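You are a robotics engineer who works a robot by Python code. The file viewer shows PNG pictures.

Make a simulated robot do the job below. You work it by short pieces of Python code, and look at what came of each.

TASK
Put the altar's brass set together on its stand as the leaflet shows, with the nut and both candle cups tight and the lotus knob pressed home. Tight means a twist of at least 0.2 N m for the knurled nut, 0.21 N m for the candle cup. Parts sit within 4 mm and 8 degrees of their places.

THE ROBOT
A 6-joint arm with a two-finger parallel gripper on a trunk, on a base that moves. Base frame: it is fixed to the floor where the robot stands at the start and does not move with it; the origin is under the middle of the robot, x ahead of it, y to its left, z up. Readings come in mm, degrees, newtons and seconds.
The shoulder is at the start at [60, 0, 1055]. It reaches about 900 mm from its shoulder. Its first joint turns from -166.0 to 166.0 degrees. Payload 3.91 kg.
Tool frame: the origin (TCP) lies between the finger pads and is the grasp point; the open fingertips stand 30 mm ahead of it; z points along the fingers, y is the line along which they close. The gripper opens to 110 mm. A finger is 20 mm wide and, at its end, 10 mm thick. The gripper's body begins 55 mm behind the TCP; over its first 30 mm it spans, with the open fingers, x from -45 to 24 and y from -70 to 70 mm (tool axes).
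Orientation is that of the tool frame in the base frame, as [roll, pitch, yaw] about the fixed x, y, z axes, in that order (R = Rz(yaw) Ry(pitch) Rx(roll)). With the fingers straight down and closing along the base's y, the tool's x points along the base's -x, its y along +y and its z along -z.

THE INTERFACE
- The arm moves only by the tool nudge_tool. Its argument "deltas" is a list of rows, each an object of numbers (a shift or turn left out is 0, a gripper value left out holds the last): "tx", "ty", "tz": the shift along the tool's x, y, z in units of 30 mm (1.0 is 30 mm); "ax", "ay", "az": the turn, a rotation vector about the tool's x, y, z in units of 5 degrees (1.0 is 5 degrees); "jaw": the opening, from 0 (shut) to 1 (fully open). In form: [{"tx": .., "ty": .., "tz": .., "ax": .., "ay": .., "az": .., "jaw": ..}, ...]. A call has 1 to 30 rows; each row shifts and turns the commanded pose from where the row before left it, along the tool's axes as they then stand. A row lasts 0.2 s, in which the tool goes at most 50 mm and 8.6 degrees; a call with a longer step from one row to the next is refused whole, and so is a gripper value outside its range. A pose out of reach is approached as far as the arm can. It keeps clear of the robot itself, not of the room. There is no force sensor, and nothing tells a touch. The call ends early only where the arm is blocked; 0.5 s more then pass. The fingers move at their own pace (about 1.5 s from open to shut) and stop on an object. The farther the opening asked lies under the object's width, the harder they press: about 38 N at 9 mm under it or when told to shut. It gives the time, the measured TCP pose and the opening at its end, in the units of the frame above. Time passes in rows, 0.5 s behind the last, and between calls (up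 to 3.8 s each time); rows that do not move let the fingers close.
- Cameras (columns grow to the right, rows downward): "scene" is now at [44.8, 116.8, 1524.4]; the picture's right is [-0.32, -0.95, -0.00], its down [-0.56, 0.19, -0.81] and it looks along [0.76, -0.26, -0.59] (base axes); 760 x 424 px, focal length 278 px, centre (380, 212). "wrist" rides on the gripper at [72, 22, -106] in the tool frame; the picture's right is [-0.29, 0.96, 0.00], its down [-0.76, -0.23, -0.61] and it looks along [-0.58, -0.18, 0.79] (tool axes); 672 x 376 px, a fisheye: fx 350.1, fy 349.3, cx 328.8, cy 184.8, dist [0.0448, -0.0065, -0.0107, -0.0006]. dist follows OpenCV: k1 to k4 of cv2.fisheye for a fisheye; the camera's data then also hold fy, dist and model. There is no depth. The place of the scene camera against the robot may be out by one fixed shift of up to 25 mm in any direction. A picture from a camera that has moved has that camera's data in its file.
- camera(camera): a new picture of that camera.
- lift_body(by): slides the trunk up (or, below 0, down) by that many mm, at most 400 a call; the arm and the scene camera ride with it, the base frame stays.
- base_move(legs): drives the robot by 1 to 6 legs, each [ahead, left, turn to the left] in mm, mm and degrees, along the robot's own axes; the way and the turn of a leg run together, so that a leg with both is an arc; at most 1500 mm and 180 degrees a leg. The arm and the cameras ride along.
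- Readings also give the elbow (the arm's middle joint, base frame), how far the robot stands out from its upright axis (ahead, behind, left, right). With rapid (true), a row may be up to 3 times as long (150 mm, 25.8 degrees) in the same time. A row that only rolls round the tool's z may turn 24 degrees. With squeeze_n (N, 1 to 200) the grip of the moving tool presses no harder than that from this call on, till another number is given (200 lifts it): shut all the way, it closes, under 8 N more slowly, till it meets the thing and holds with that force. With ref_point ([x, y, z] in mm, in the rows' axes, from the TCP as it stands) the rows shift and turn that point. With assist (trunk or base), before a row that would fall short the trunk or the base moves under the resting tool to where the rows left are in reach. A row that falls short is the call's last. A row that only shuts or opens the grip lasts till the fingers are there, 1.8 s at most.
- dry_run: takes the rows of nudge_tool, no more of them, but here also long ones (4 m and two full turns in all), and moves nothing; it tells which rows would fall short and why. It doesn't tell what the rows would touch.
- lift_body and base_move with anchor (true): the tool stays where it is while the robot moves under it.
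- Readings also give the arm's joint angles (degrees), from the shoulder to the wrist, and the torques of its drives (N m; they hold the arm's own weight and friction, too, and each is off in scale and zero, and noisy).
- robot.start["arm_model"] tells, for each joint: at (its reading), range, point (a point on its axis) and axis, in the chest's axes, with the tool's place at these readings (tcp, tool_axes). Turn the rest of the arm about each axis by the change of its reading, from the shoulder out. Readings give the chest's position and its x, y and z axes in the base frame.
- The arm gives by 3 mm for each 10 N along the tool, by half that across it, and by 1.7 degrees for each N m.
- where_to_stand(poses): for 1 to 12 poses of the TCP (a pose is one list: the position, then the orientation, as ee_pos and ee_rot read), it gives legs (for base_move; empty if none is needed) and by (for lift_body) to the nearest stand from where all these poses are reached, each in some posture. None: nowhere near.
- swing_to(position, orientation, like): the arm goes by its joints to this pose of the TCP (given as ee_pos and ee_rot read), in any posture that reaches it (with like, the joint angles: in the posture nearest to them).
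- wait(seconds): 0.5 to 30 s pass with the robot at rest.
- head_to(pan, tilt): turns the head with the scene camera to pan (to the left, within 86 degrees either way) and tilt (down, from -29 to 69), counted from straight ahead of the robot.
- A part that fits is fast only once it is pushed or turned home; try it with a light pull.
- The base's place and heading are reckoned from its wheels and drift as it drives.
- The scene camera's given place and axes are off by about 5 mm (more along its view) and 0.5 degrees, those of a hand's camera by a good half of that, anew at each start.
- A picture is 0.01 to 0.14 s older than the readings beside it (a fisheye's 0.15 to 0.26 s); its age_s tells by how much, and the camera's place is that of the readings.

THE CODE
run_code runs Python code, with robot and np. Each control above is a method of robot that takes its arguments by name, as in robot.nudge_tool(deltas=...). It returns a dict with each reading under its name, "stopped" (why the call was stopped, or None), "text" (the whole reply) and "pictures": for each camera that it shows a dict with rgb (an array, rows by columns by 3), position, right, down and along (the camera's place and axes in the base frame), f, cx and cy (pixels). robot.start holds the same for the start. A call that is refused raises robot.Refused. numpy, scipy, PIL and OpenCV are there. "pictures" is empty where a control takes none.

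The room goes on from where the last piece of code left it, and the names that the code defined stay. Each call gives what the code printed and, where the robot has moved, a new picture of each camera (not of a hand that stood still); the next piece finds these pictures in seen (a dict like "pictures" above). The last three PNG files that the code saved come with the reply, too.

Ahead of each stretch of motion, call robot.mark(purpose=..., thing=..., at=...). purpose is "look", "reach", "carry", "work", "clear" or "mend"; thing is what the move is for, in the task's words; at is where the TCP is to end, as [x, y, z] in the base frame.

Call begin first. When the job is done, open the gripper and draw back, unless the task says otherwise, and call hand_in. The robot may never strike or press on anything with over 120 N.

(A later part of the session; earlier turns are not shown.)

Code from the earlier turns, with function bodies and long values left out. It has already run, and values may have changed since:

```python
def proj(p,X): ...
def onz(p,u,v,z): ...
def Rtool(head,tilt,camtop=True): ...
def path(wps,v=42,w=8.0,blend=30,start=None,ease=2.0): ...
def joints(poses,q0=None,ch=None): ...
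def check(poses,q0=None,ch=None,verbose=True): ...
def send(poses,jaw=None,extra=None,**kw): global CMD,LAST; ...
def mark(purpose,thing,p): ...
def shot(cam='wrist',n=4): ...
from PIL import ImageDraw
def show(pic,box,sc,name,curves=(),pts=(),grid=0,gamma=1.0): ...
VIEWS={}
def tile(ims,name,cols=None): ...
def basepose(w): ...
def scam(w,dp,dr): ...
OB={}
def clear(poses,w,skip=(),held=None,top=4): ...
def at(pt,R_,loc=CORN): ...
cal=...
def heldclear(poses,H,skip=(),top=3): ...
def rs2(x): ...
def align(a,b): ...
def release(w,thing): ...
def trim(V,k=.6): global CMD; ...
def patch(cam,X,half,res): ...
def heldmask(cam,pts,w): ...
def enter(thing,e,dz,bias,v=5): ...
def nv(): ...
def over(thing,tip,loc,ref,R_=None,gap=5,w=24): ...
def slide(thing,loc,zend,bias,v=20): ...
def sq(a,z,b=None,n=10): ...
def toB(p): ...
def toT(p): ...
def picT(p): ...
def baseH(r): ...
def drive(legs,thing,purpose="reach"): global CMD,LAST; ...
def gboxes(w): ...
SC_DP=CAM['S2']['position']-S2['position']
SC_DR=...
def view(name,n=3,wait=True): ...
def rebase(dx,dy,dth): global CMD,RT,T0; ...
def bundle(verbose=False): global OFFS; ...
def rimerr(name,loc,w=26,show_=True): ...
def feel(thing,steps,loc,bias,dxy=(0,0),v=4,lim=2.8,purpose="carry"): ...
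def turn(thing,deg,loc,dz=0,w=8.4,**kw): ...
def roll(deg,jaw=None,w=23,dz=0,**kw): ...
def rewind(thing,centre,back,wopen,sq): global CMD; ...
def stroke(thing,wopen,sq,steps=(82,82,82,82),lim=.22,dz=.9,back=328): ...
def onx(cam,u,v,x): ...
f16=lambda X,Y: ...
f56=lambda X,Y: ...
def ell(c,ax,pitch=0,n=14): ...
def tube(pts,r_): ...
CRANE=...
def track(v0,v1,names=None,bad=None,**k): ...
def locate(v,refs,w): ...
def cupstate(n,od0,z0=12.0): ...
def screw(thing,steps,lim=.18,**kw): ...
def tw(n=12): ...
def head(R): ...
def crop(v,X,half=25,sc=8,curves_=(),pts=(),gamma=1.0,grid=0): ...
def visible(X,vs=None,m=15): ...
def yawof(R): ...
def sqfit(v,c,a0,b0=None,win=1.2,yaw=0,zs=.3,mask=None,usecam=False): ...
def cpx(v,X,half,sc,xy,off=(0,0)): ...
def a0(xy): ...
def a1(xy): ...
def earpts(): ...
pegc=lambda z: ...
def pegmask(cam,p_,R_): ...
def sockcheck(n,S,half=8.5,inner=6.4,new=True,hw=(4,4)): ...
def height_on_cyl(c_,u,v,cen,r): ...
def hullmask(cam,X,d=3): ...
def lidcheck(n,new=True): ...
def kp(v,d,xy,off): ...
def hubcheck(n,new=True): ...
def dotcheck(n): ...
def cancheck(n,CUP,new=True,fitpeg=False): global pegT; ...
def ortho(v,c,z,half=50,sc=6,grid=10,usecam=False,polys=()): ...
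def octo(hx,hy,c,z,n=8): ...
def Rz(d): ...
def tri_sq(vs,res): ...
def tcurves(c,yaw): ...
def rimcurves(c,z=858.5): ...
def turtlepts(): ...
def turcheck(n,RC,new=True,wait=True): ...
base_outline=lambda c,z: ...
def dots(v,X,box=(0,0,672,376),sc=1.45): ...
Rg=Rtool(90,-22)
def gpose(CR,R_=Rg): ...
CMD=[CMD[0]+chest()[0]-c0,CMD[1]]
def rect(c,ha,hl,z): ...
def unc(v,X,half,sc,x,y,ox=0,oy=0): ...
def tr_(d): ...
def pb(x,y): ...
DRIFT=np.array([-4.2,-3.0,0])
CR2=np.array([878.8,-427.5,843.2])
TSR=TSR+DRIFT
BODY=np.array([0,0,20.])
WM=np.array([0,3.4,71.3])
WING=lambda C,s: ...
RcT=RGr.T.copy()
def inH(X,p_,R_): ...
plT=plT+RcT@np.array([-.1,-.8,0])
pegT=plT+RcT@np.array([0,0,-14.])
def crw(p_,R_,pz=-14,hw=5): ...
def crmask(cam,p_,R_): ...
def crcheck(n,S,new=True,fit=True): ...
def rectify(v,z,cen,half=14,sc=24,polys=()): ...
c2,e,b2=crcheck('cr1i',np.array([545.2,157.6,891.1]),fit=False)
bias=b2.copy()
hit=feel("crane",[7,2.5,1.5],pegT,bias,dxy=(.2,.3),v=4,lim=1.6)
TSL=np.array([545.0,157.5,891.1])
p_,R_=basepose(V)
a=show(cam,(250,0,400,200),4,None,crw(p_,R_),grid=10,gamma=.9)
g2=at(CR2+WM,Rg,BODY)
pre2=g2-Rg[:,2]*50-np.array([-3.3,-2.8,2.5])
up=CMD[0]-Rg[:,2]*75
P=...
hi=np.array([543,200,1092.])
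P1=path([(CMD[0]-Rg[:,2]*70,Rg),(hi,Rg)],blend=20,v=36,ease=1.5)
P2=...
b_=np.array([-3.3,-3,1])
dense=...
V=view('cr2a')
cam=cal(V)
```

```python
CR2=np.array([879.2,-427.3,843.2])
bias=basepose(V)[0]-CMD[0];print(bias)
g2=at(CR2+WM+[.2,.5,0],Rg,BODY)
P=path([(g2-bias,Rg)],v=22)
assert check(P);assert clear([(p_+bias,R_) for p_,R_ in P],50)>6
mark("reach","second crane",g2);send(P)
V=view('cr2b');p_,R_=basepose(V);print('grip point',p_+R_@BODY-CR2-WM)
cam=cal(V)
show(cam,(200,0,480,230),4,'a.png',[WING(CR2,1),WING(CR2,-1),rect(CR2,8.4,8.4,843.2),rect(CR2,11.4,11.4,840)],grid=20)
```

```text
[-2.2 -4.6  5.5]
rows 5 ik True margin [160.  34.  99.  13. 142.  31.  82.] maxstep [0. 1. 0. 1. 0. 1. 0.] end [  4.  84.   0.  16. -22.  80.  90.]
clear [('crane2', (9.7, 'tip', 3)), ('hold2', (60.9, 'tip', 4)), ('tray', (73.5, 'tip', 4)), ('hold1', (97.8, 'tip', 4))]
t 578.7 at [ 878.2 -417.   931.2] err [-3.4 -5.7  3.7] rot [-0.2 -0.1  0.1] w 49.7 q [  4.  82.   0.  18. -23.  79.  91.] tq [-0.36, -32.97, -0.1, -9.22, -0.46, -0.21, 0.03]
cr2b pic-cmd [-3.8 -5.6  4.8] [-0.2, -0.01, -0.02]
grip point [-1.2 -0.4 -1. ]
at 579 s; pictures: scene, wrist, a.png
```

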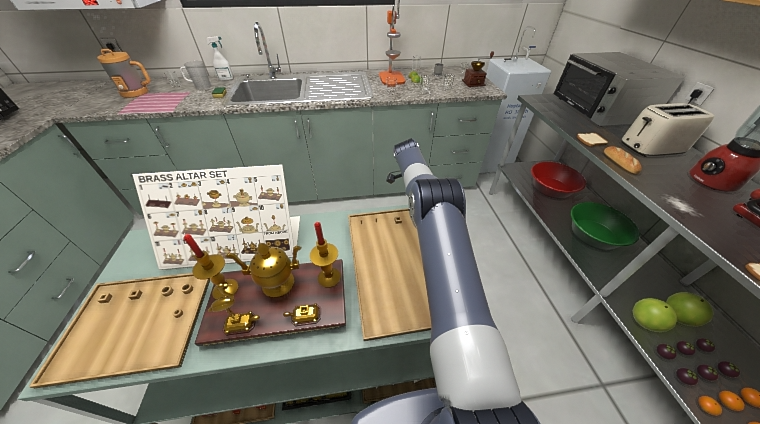

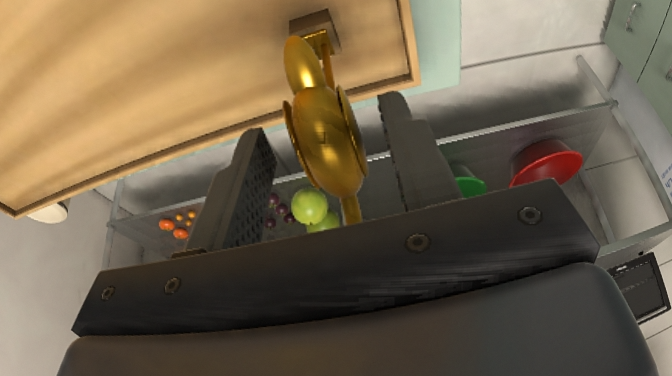

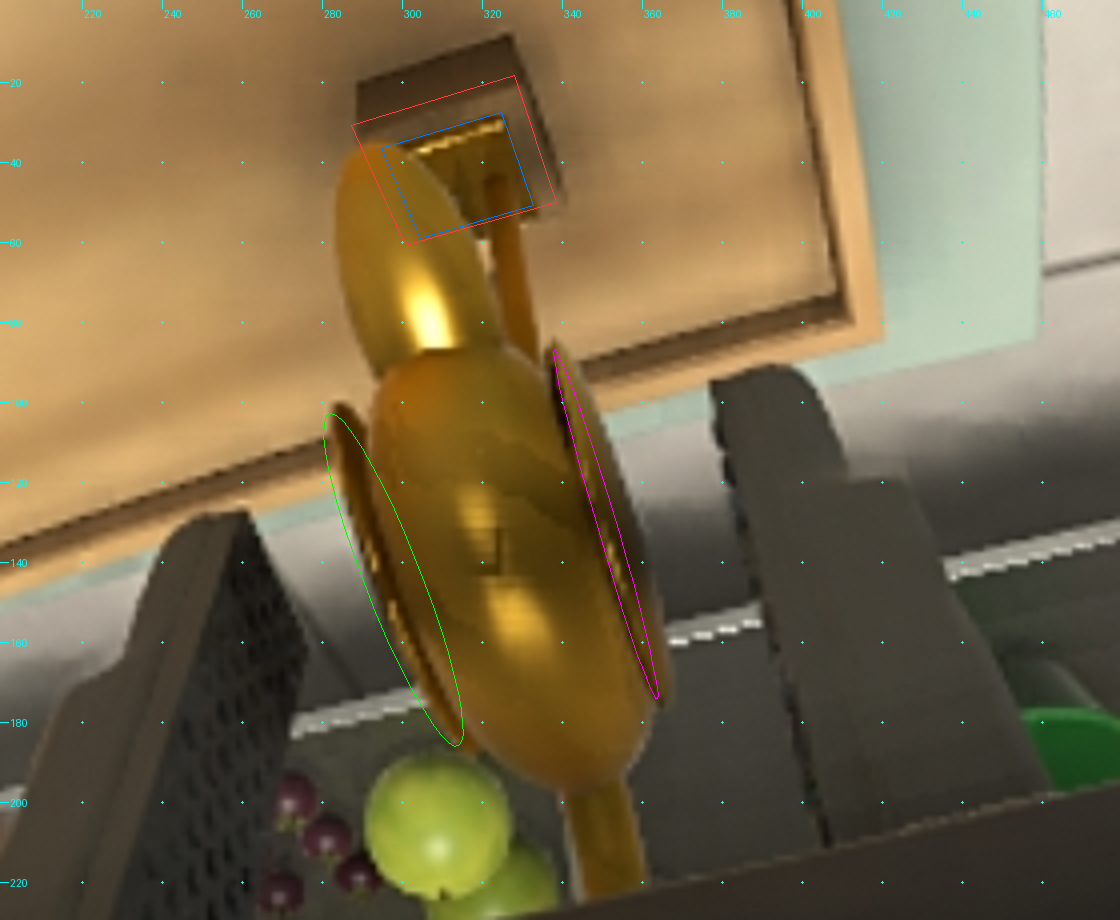

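```python
t=CMD[0]+[1.7,0,0]
mark("reach","second crane",t+bias)
send([(t,Rg)],extra=[{'jaw':0.0}],squeeze_n=32)
V=view('cr2c');p_,R_=basepose(V);cam=cal(V)
show(cam,(200,0,480,230),4,'a.png',[WING(CR2,1),WING(CR2,-1),rect(CR2,8.4,8.4,843.2),rect(CR2,11.4,11.4,840)],grid=20)
```

```text
t 580.5 at [ 880.4 -415.9  930.8] err [-2.9 -4.6  3.3] rot [-0.2  0.3 -0.2] w 24.8 q [  4.  83.   0.  16. -22.  80.  90.] tq [-0.96, -32.39, -0.39, -10.06, -0.44, -0.03, -0.02]
cr2c pic-cmd [-3.9 -4.4  4.4] [-0.37, 0.21, 0.01]
at 581 s; pictures: scene, wrist, a.png
```

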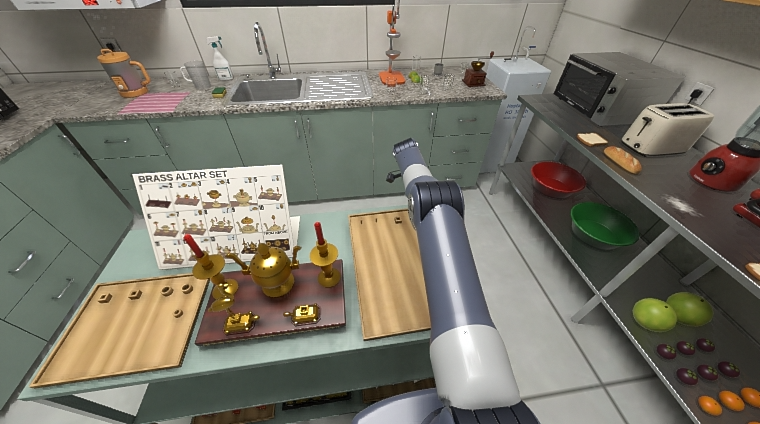

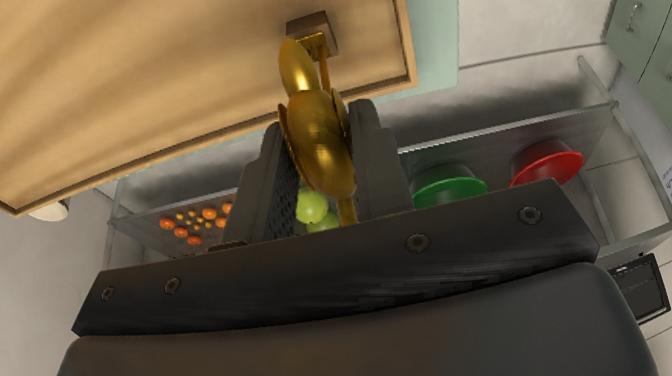

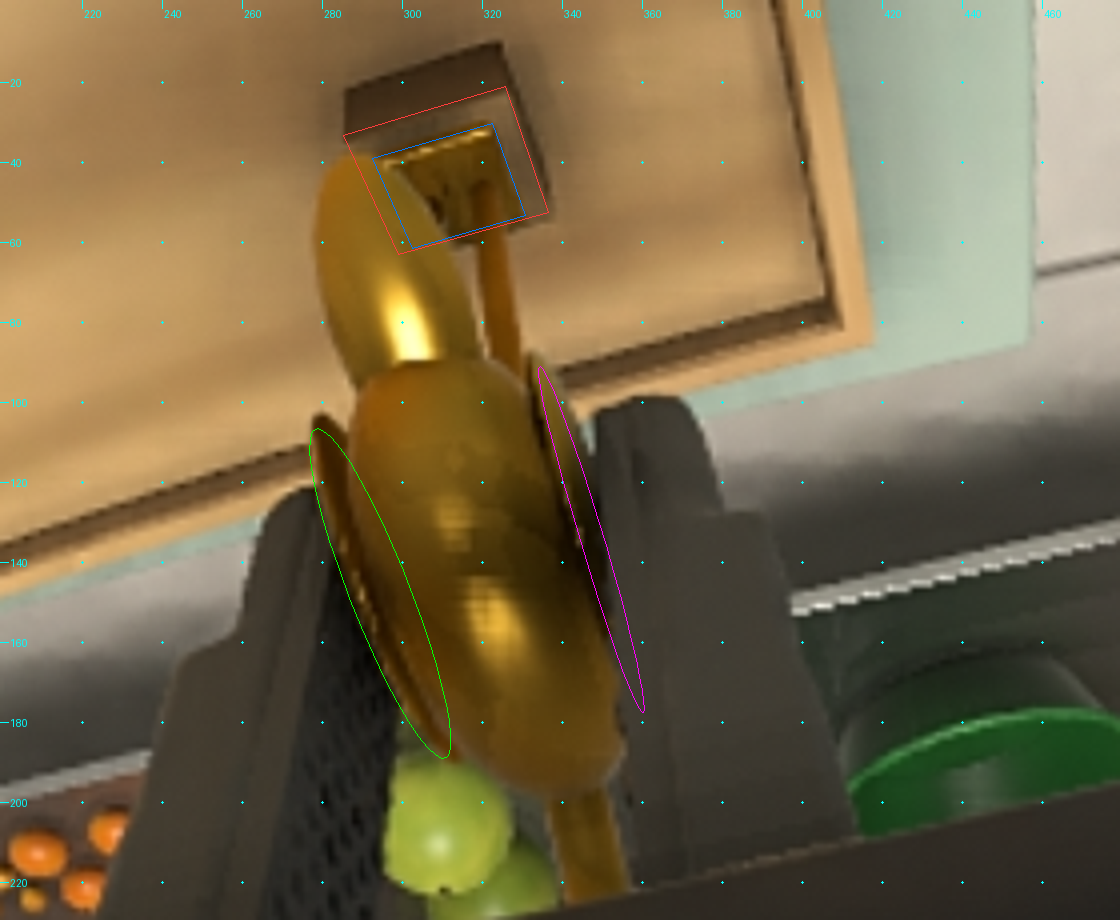

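```python
pG,RGr=basepose(VIEWS['cr2c'])
plT1,pegT1,RcT1=plT.copy(),pegT.copy(),RcT.copy()
plT=RGr.T@(CR2-pG);RcT=RGr.T.copy();print('plate in tool',plT,plT1)
HELD=(CRANE+CR2-pG)@RGr
t=CMD[0]+[0,0,34]
P=path([(CMD[0]+[0,0,18],Rg),(t,Rg)],v=10,blend=3);assert check(P)
mark("carry","second crane",t);send(P)
V=view('cr2d',n=6);p_,R_=basepose(V);cam=cal(V)
a=show(cam,(280,5,340,65),10,None,crw(p_,R_),grid=10,gamma=.8)
sv=(plT,RcT);plT,RcT=plT1,RcT1;p1,R1=basepose(VIEWS['cr1d'])
b=show(cal(VIEWS['cr1d']),(280,5,340,65),10,None,crw(p1,R1),grid=10,gamma=.8);plT,RcT=sv
tile([a,b],'a.png')
```

```text
plate in tool [22.8 -0.4 85.9] [25.  -0.8 88.5]
rows 6 ik True margin [160.  34.  99.  12. 142.  32.  82.] maxstep [0. 1. 0. 1. 0. 1. 0.] end [  4.  82.   0.  14. -22.  83.  89.]
t 582.5 at [ 880.8 -416.   962.8] err [-2.5 -4.6  1.3] rot [-0.2  0.4 -0. ] w 24.8 q [  4.  81.   0.  16. -22.  83.  89.] tq [0.35, -34.01, -0.31, -10.84, -0.47, -0.06, -0.05]
cr2d pic-cmd [-4.  -4.8  2. ] [-0.24, 0.24, -0.01]
at 583 s; pictures: scene, wrist, a.png
```

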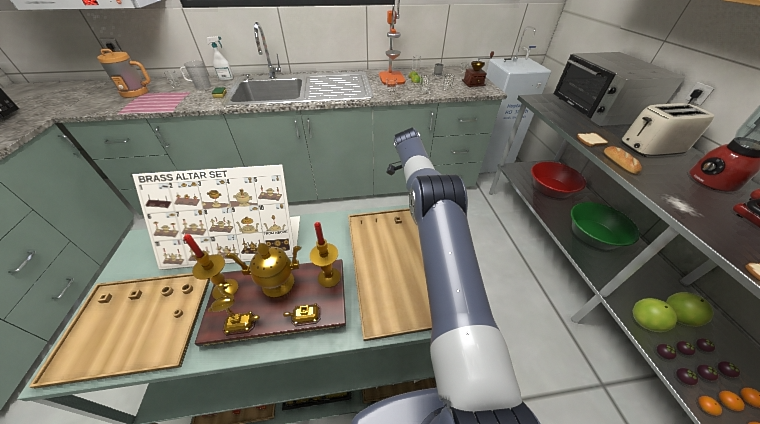

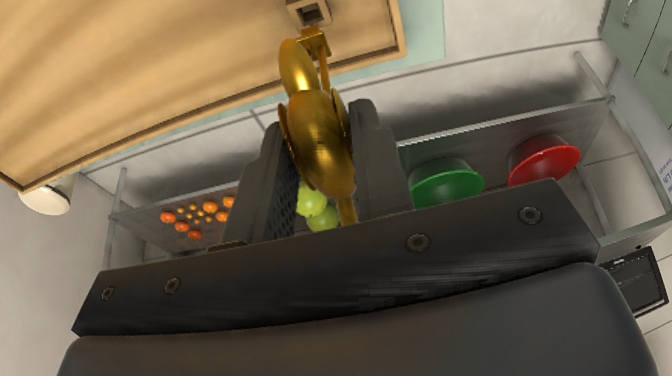

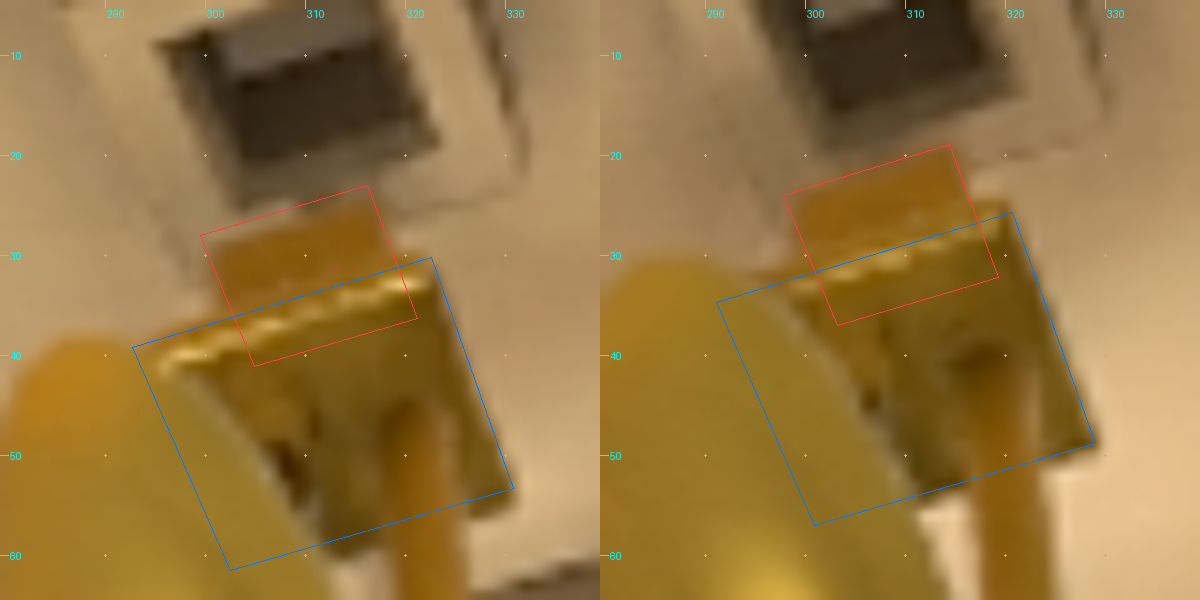

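```python
plT=plT+RcT@np.array([-.05,-.9,0]);pegT=plT+RcT@np.array([0,0,-14.])
Rr=Rtool(270,-22);print(TSR)
b_=np.array([-3,-3,1.5])
tgt=at(TSR+[0,0,20],Rr,pegT)-b_
W_=[(np.array([810,-395,1005.]),Rtool(115,-22)),(np.array([640,-305,1022.]),Rtool(190,-22)),(np.array([535,-170,1024.]),Rtool(255,-22)),(tgt,Rr)]
P=path(W_,blend=[40,60,60],v=40,w=11)
D_=[(p+b_,R) for p,R in path(W_,blend=[40,60,60],v=10,w=3)]
assert check(P);assert clear(D_,25,skip=('crane2',))>22;assert heldclear(D_,HELD,skip=('crane2','hold2'),top=5)>15
Pf=[(at(TSR+[0,0,-1.5],Rr,plT),Rr)];clear(Pf,25,skip=('crane2',));clear(Pf,48,skip=('crane2',));check(Pf,q0=joints(P)[0][-1])
mark("carry","second crane",tgt+b_);send(P,rapid=True)
c,e,bias=crcheck('cr2e',TSR)
```

```text
[543.2 -12.6 891.1]
rows 21 ik True margin [135.  41.  99.  20. 131.  36.  83.] maxstep [ 6.  9.  0. 16.  9.  9. 18.] end [-29.  33.   0. 100.  31.  40. -83.]
clear [('canR', (32.1, 'body', 70)), ('cupR', (43.6, 'body', 70)), ('dishR', (53.5, 'tip', 65)), ('rodR', (67.4, 'body', 70))]
held [('turR', (20.3, 70)), ('stand', (56.3, 70)), ('dishR', (63.8, 64)), ('bowl', (74.5, 70)), ('hold1', (76.5, 2))]
clear [('cupR', (25.6, 'body', 0)), ('canR', (32.1, 'body', 0)), ('rodR', (40.9, 'body', 0)), ('dishR', (44.4, 'body', 0))]
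clear [('cupR', (25.6, 'body', 0)), ('canR', (32.1, 'body', 0)), ('rodR', (40.9, 'body', 0)), ('dishR', (42.3, 'fing', 0))]
rows 1 ik True margin [135.  81.  99.  50. 129.  80.  83.] maxstep [0. 4. 0. 2. 4. 5. 5.] end [-29.  37.   0. 102.  35.  35. -89.]
t 588.2 at [ 543.9  -27.6 1014.2] err [-1.9 -6.1  2.4] rot [-0.3  0.1 -0. ] w 24.8 q [-28.  32.   0. 100.  30.  40. -83.] tq [0.05, -18.11, 0.04, -7.21, 0.45, -0.1, -0.08]
cr2e pic-cmd [-3.1 -7.3  2.9] [-0.37, 0.05, -0.02]
cr2e [543.4 -14.  891.1] yaw 1.1 half 7.05 7.05 n 30 med 0.14
e [ 0.2 -2.8 21.1] bias [-2.5 -6.7  2.6]
at 589 s; pictures: scene, wrist, a.png
```

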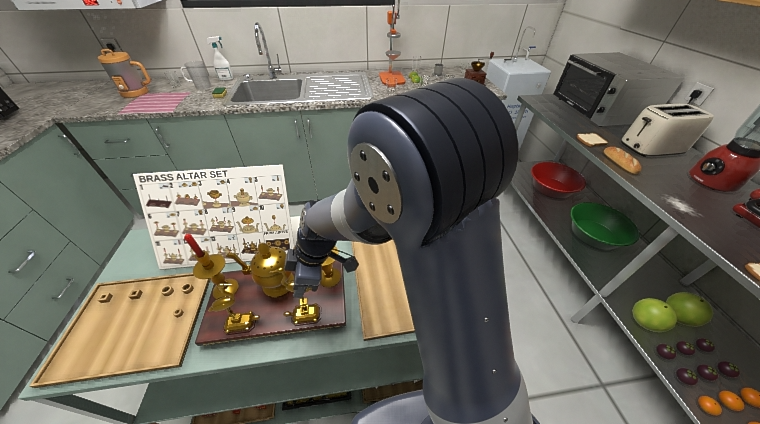

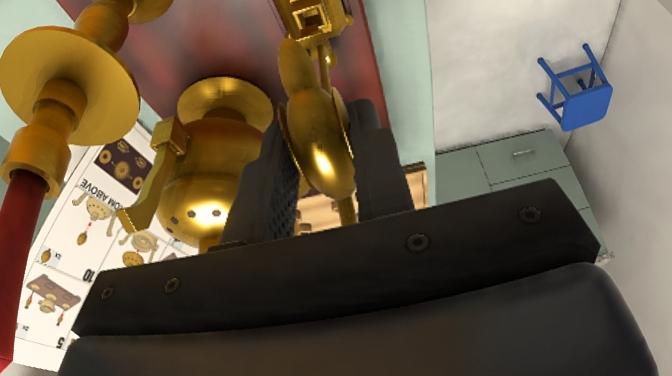

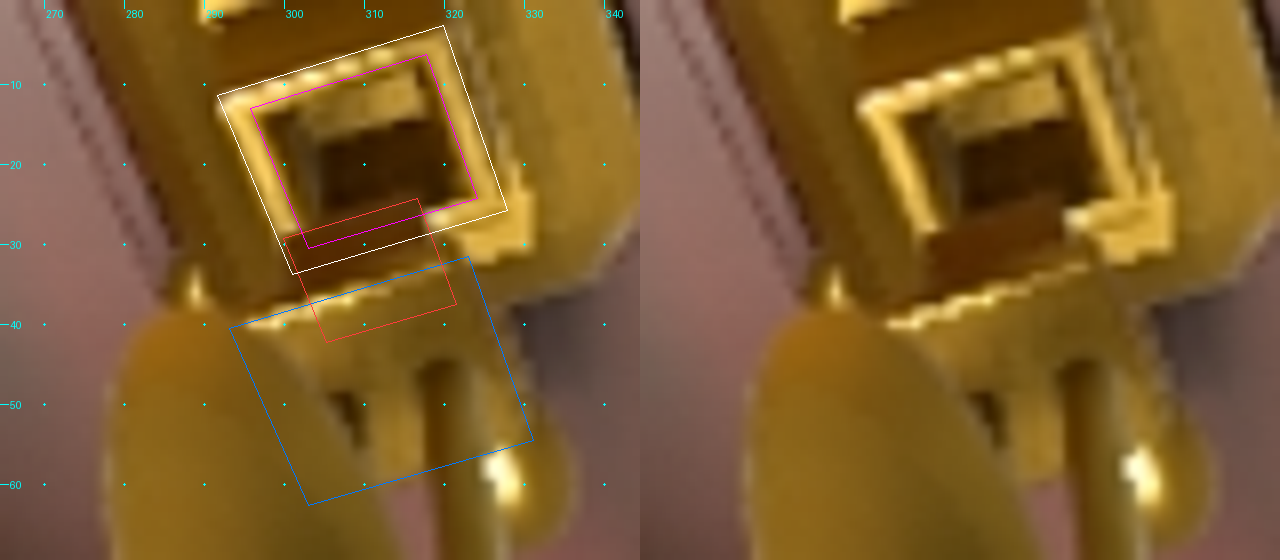

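```python
t=CMD[0]+[.15,2.8,-(e[2]-3.8)]
mark("carry","second crane",t+bias);send(path([(t+[0,0,5],Rr),(t,Rr)],v=9,blend=2))
c0=c.copy()
c,e,bias=crcheck('cr2f',c0)
p_,R_=basepose(VIEWS['cr2f']);print(p_+R_@pegT)
tile([ortho(v,[543.4,-14],891.1,13,22,grid=2) for v in ('cr2e','cr2f')],'b.png')
```

```text
t 589.8 at [544.  -22.5 995.4] err [-1.9 -3.8  0.9] rot [-0.  -0.1 -0.1] w 24.8 q [-29.  35.   0. 101.  32.  37. -86.] tq [0.04, -19.24, 0.12, -6.57, 0.41, -0.21, -0.05]
cr2f pic-cmd [-2.2 -5.2  2.5] [-0.08, -0.12, -0.14]
cr2f [543.9 -13.7 891.1] yaw 3.5 half 7.02 7.02 n 19 med 0.19
e [0.6 2.3 3. ] bias [-2.1 -4.6  1.8]
[544.5 -11.4 894.1]
at 590 s; pictures: scene, wrist, a.png, b.png
```

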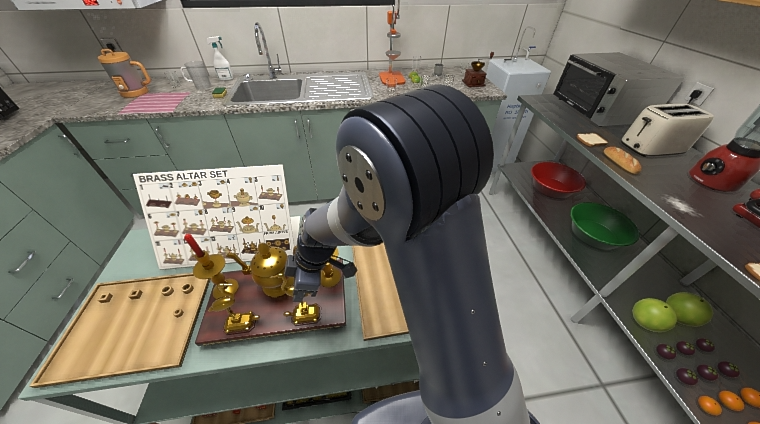

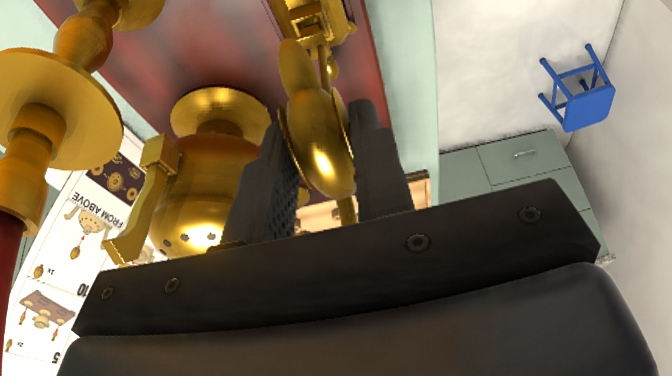

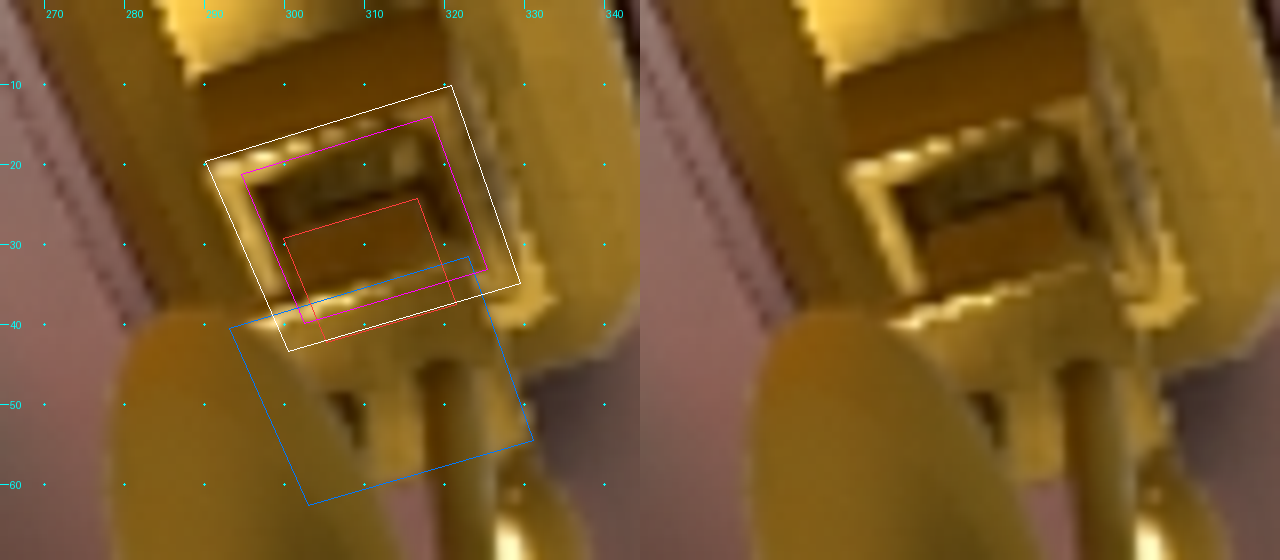

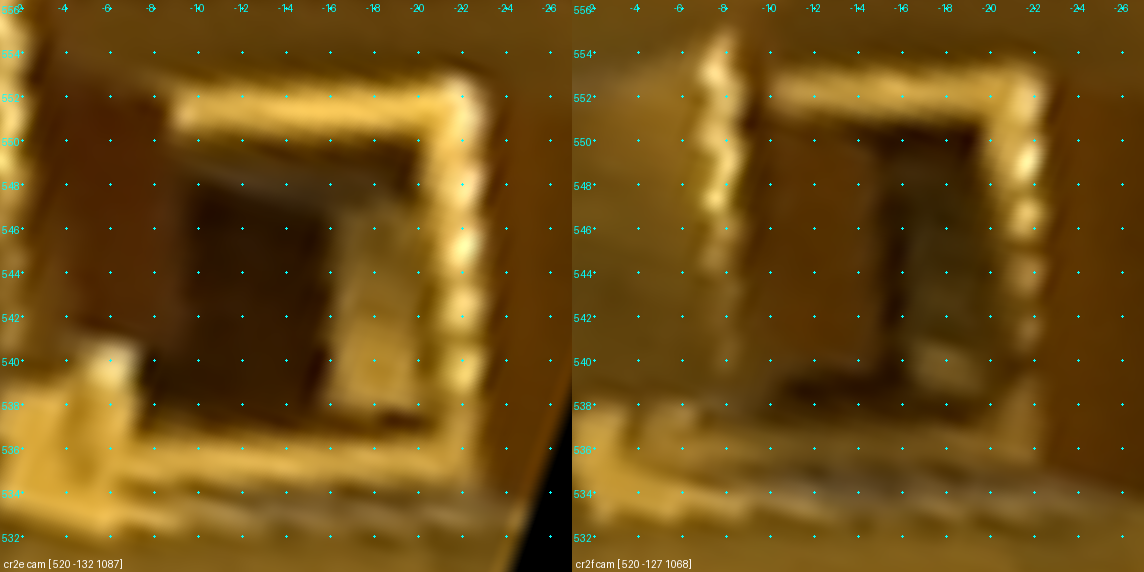

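```python
g,dt=enter("second crane",[.1,1.5],7,bias,v=3)
c=np.array([544.0,-13.5,891.1])
c2,e,b2=crcheck('cr2g',c,fit=False)
```

```text
t 591.5 at [544.8 -24.3 989.5] err [-1.1 -4.2  2. ] rot [-0.  -0.4 -0.2] w 24.8 q [-29.  36.   0. 101.  33.  36. -87.] tq [-0.96, -18.67, 0.12, -4.94, 0.31, 0.09, -0.04]
give [1.  0.4 0.2] dtq [-1.   0.7 -0.1  2.1 -0.   0.2 -0. ]
cr2g pic-cmd [-2.8 -4.9  2.5] [0.01, -0.34, -0.19]
e [ 0.9  0.7 -3.6] bias [-2.1 -4.6  2.2]
at 592 s; pictures: scene, wrist, a.png
```

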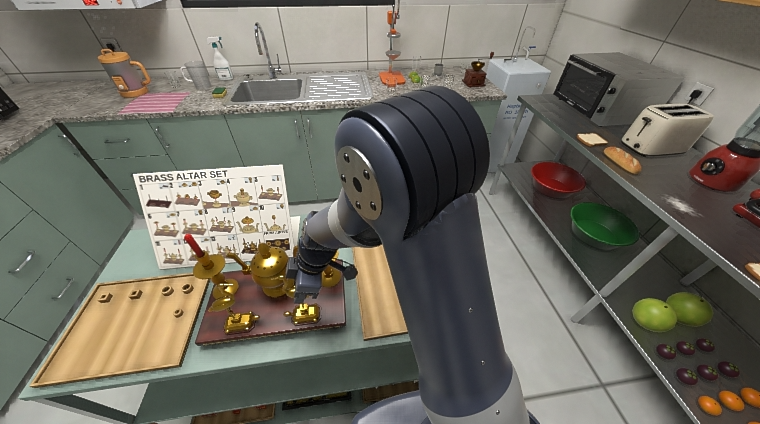

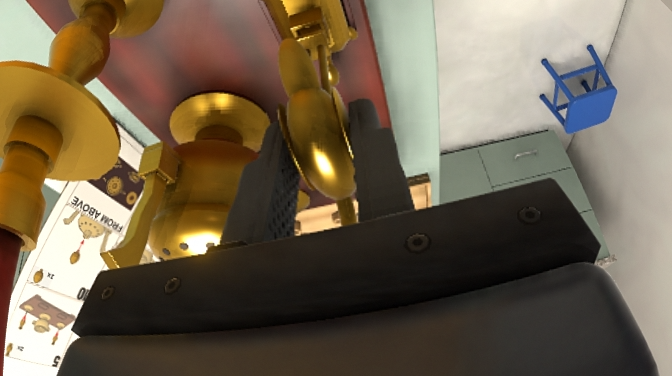

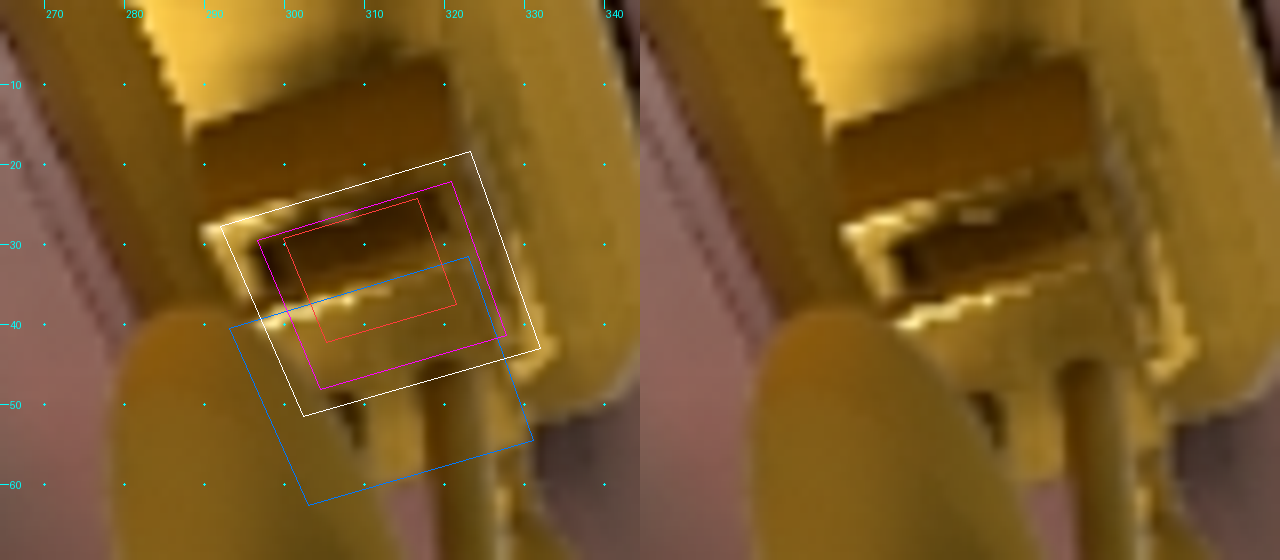

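```python
bias=b2.copy()
hit=feel("second crane",[4.5,5.5,2,1.5,1.5],pegT,bias,dxy=(-.2,0),v=4,lim=1.6)
print(hit)
c2,e,b3=crcheck('cr2h',c,fit=False)
```

```text
t 592.8 at [543.5 -24.3 983.8] err [-2.1 -4.2  0.8] rot [ 0.  -0.4 -0. ] w 24.8 q [-29.  36.   0. 101.  34.  36. -87.] tq [-0.13, -18.08, -0.07, -5.44, 0.43, 0.32, -0.11]
   point [544.6 -12.5 881.6] give [-0.1  0.4 -1.4] dtq [ 0.2  0.4  0.1 -0.7  0.1  0.2 -0.1]
t 593.7 at [543.3 -23.4 979.1] err [-2.3 -3.3  1.6] rot [ 0.  -0.2 -0. ] w 24.8 q [-29.  37.   0. 101.  35.  35. -88.] tq [-0.27, -17.75, -0.36, -4.42, 0.35, 0.23, -0.03]
   point [544.1 -11.6 876.9] give [-0.3  1.3 -0.6] dtq [ 0.1  0.7 -0.2  0.4  0.1  0.1  0. ]
t 594.3 at [543.4 -23.9 979. ] err [-2.3 -3.7  3.5] rot [ 0.3 -0.4 -0.3] w 24.8 q [-29.  37.   0. 101.  35.  35. -89.] tq [-1.12, -13.09, -0.12, -2.87, -0.14, 0.12, -0.04]
   point [544.5 -11.5 876.9] give [-0.2  0.9  1.3] dtq [-0.8  5.4  0.1  1.9 -0.4 -0.   0. ]
True
cr2h pic-cmd [-2.8 -3.5  3.8] [0.27, -0.29, -0.06]
e [  0.    2.1 -14.1] bias [-2.6 -3.5  3.6]
at 595 s; pictures: scene, wrist, a.png
```

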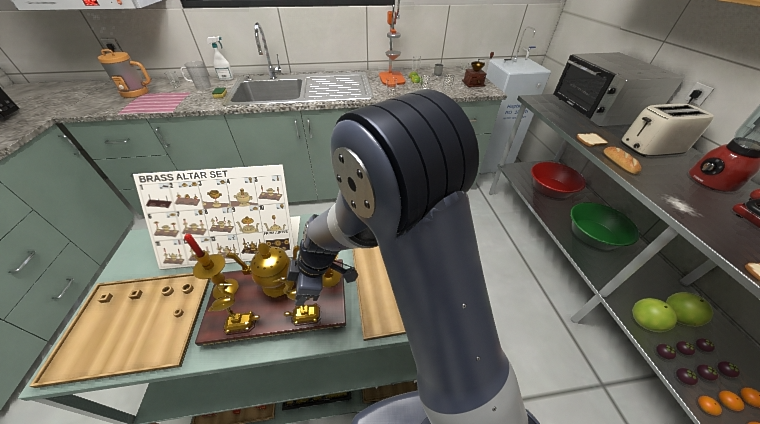

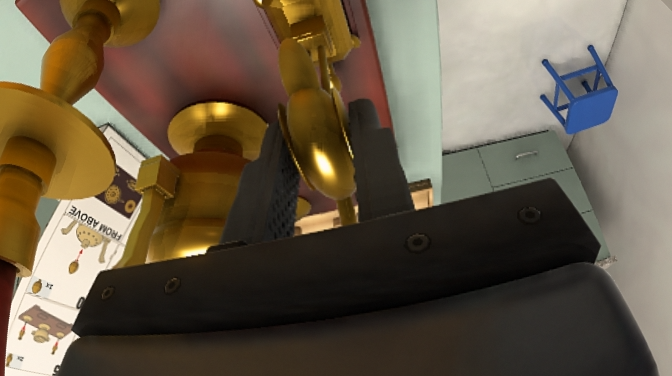

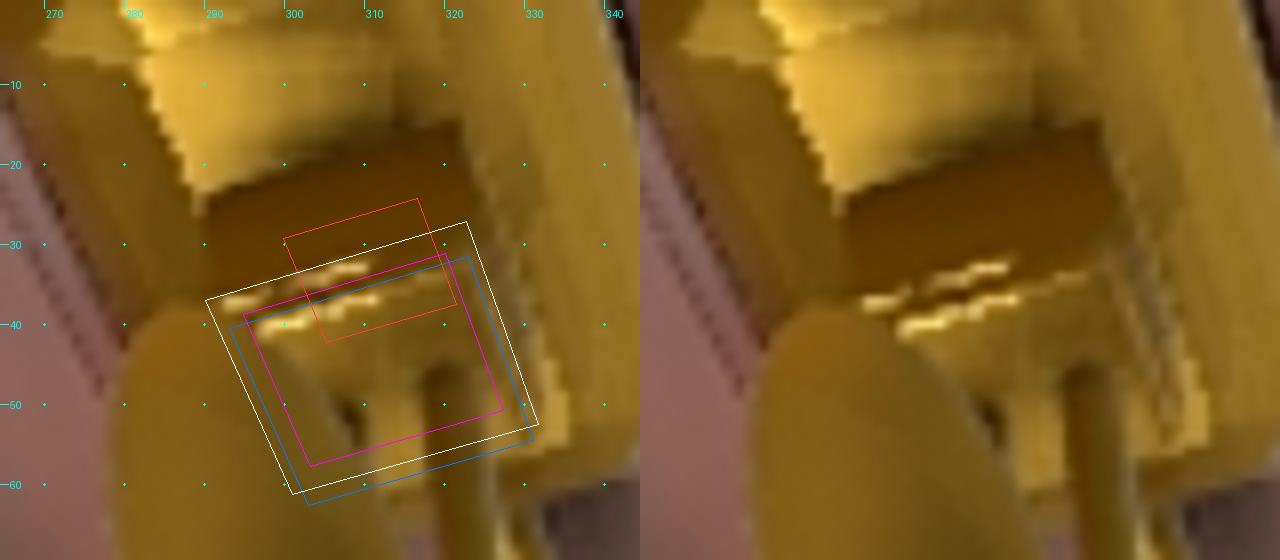

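```python
TSR=np.array([544.0,-13.0,891.1])
OB['crane2']=CRANE@Rz(180).T+TSR+[0,0,2]
release(48,"second crane")
V=view('cr2k');p_,R_=basepose(V);cam=cal(V)
show(cam,(250,0,400,200),4,'a.png',crw(p_,R_),grid=10,gamma=.9)
fin=np.array([480,-250,1085.])
W_=[(CMD[0]-Rr[:,2]*75,Rr),(fin,Rr)]
P=path(W_,blend=25,v=38);print(check(P))
clear([(p+b3,R) for p,R in path(W_,blend=25,v=8)],48,top=5)
```

```text
grip 47.9 None [-3.5 -4.2  1. ] [-0.34, -19.09, -0.19, -6.29, 0.22, -0.11, -0.04]
cr2k pic-cmd [-3.3 -3.3  2.4] [-0.31, -0.23, -0.11]
rows 10 ik True margin [135.  81.  99.  36. 130.  56.  61.] maxstep [6. 5. 0. 4. 2. 5. 5.] end [   7.   10.    0.  116.   26.   59. -111.]
True
clear [('crane2', (8.3, 'tip', 0)), ('cupR', (25.5, 'body', 0)), ('canR', (31.8, 'body', 6)), ('rodR', (42.5, 'body', 0)), ('dishR', (42.7, 'fing', 1))]
at 596 s; pictures: scene, wrist, a.png
```

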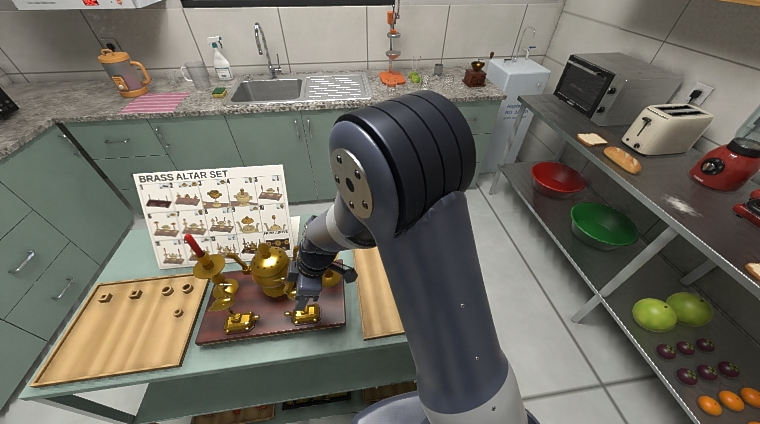

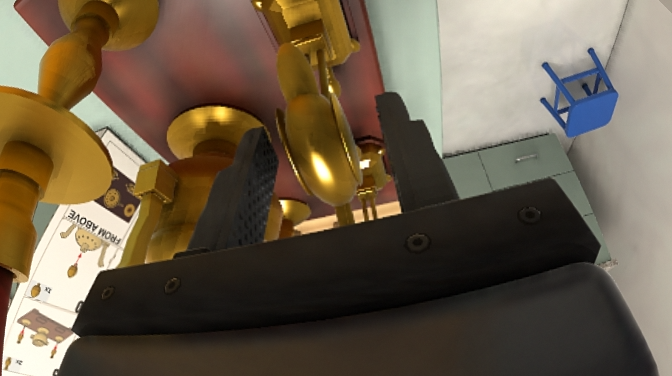

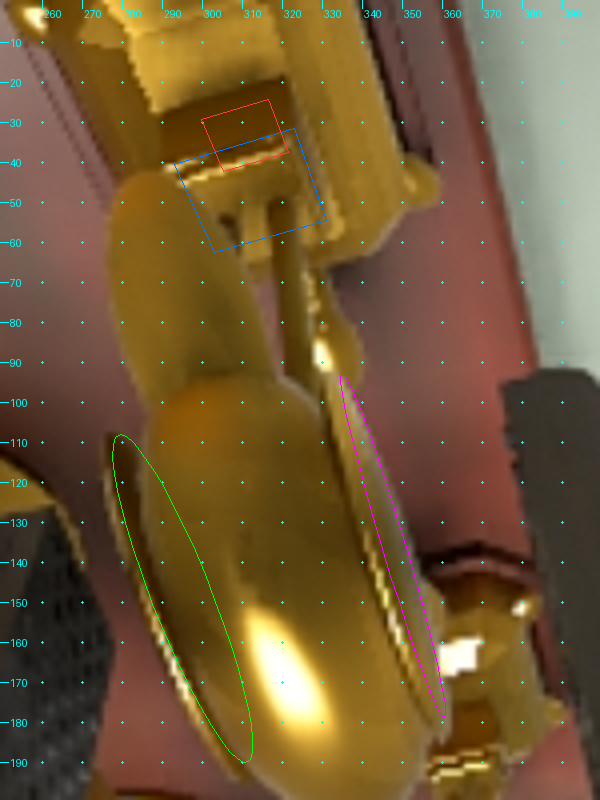

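```python
mark("clear","second crane",fin);send(P)
s_=scam(shot('scene',n=8),SC_DP,SC_DR)
show(s_,(170,200,370,360),6,'a.png')
V=view('final');show(cal(V),(0,0,672,376),1.8,'b.png')
```

```text
t 598.6 at [ 475.9 -253.7 1087.8] err [-4.1 -3.7  2.8] rot [-0.2 -0.3 -0.2] w 47.9 q [   8.    9.    0.  117.   25.   60. -111.] tq [0.4, -8.0, -0.04, -7.82, 0.27, -0.07, -0.07]
final pic-cmd [-5.4 -5.   3.7] [-0.32, -0.16, -0.11]
at 599 s; pictures: scene, wrist, a.png, b.png
```

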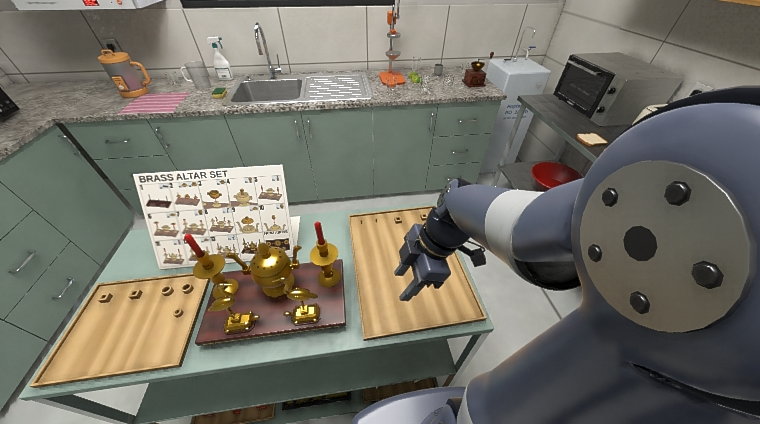

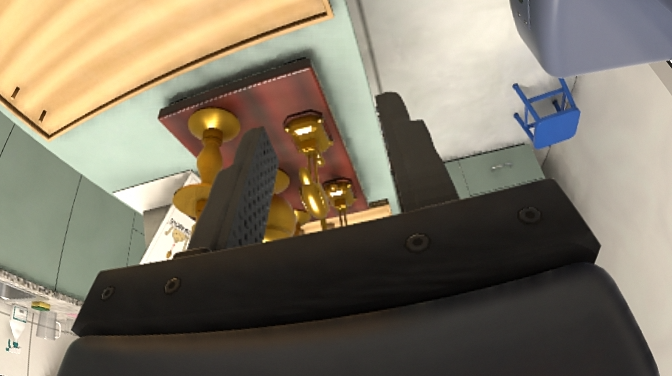

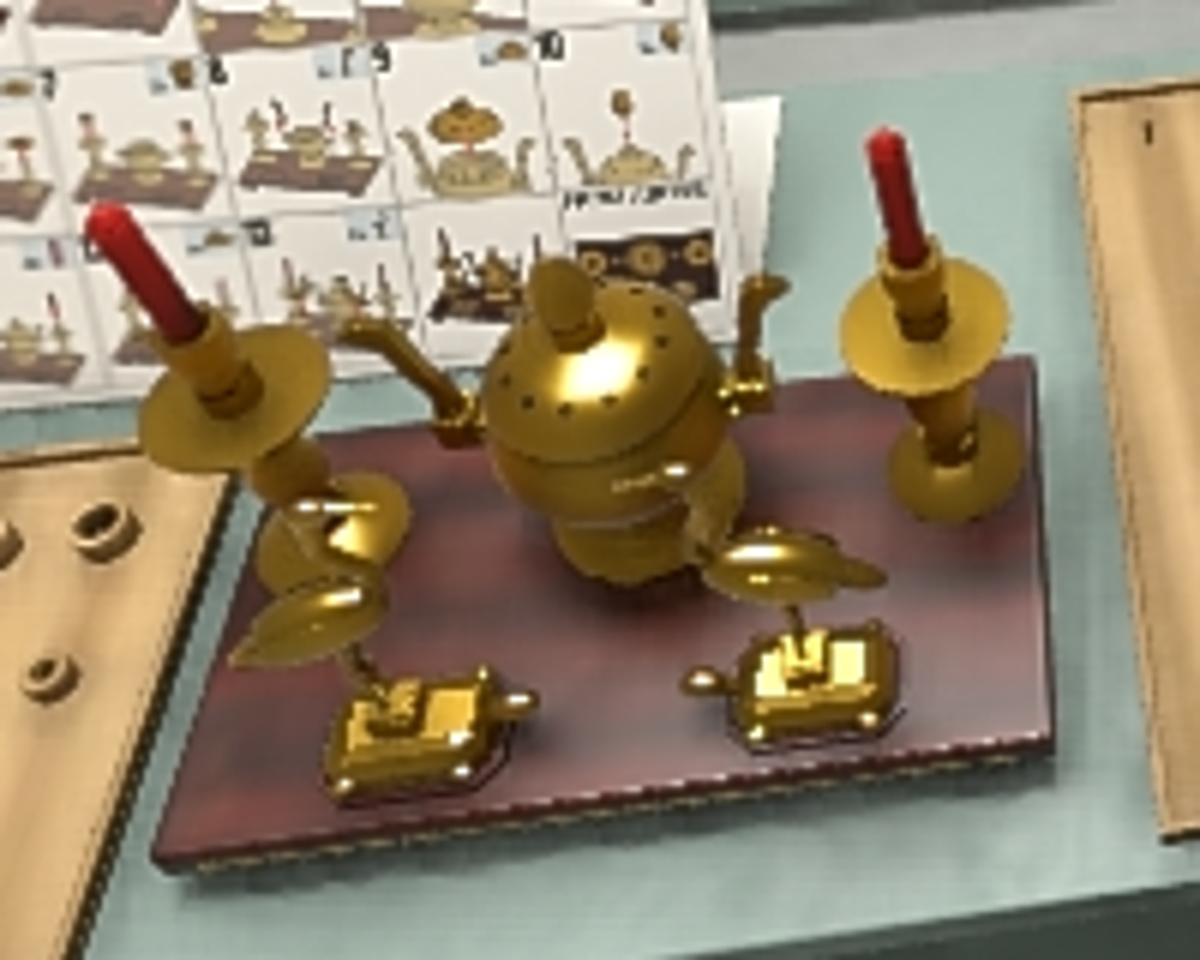

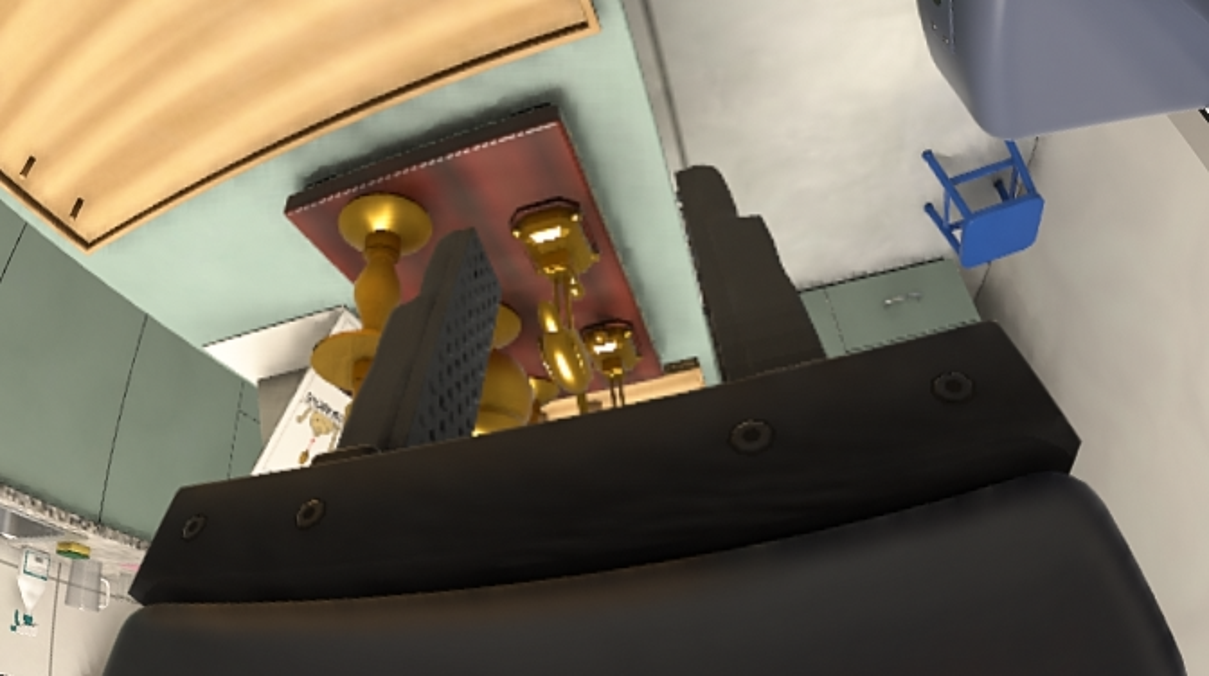

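```python
im=show(s_,(170,200,370,360),5,None);d=ImageDraw.Draw(im)
for X in (OB['crane1'][::5],OB['crane2'][::5],OB['canL'][::3],OB['canR'][::3],OB['knob'][::3]):
    for u,w in proj(s_,X): d.point([((u-170+.5)*5,(w-200+.5)*5)],fill=(0,0,255))
im.save('a.png')
Lp=onz(s_,276,243,870);print(Lp)
lf=OB['leaf'];print(lf.min(0),lf.max(0))
# point of the leaflet near its last two panels
uv=proj(s_,lf);k=np.argmin(np.linalg.norm(uv-[266,245],axis=1));Xl=lf[k]-DRIFT;print(Xl)
vs=sorted(visible(Xl,m=50),key=lambda a:a[1]);print(vs[:14])
tile([crop(v,Xl,120,2.2) for v,_ in vs[:6]],'b.png',3)
w=view('final2');print(w['rgb'].shape)
tile([crop('final2',TSR+[0,0,-20],45,7),crop('final2',TSL+[0,0,-20],35,9)],'c.png')
```

```text
[793.6  90.5 870. ]
[763.8  39.  825. ] [ 959.8  477.  1086. ]
[799.1 122.8 869.7]
[('f5', 304), ('f4', 325), ('G', 331), ('I', 335), ('f3', 337), ('H', 343), ('F', 359), ('ca11', 362), ('cb4', 393), ('cb3', 404), ('s5', 407), ('r0', 412), ('v6', 415), ('cr2h', 417)]
final2 pic-cmd [-5.3 -4.9  3.7] [-0.32, -0.16, -0.11]
(376, 672, 3)
at 600 s; pictures: scene, wrist, a.png, b.png, c.png
```

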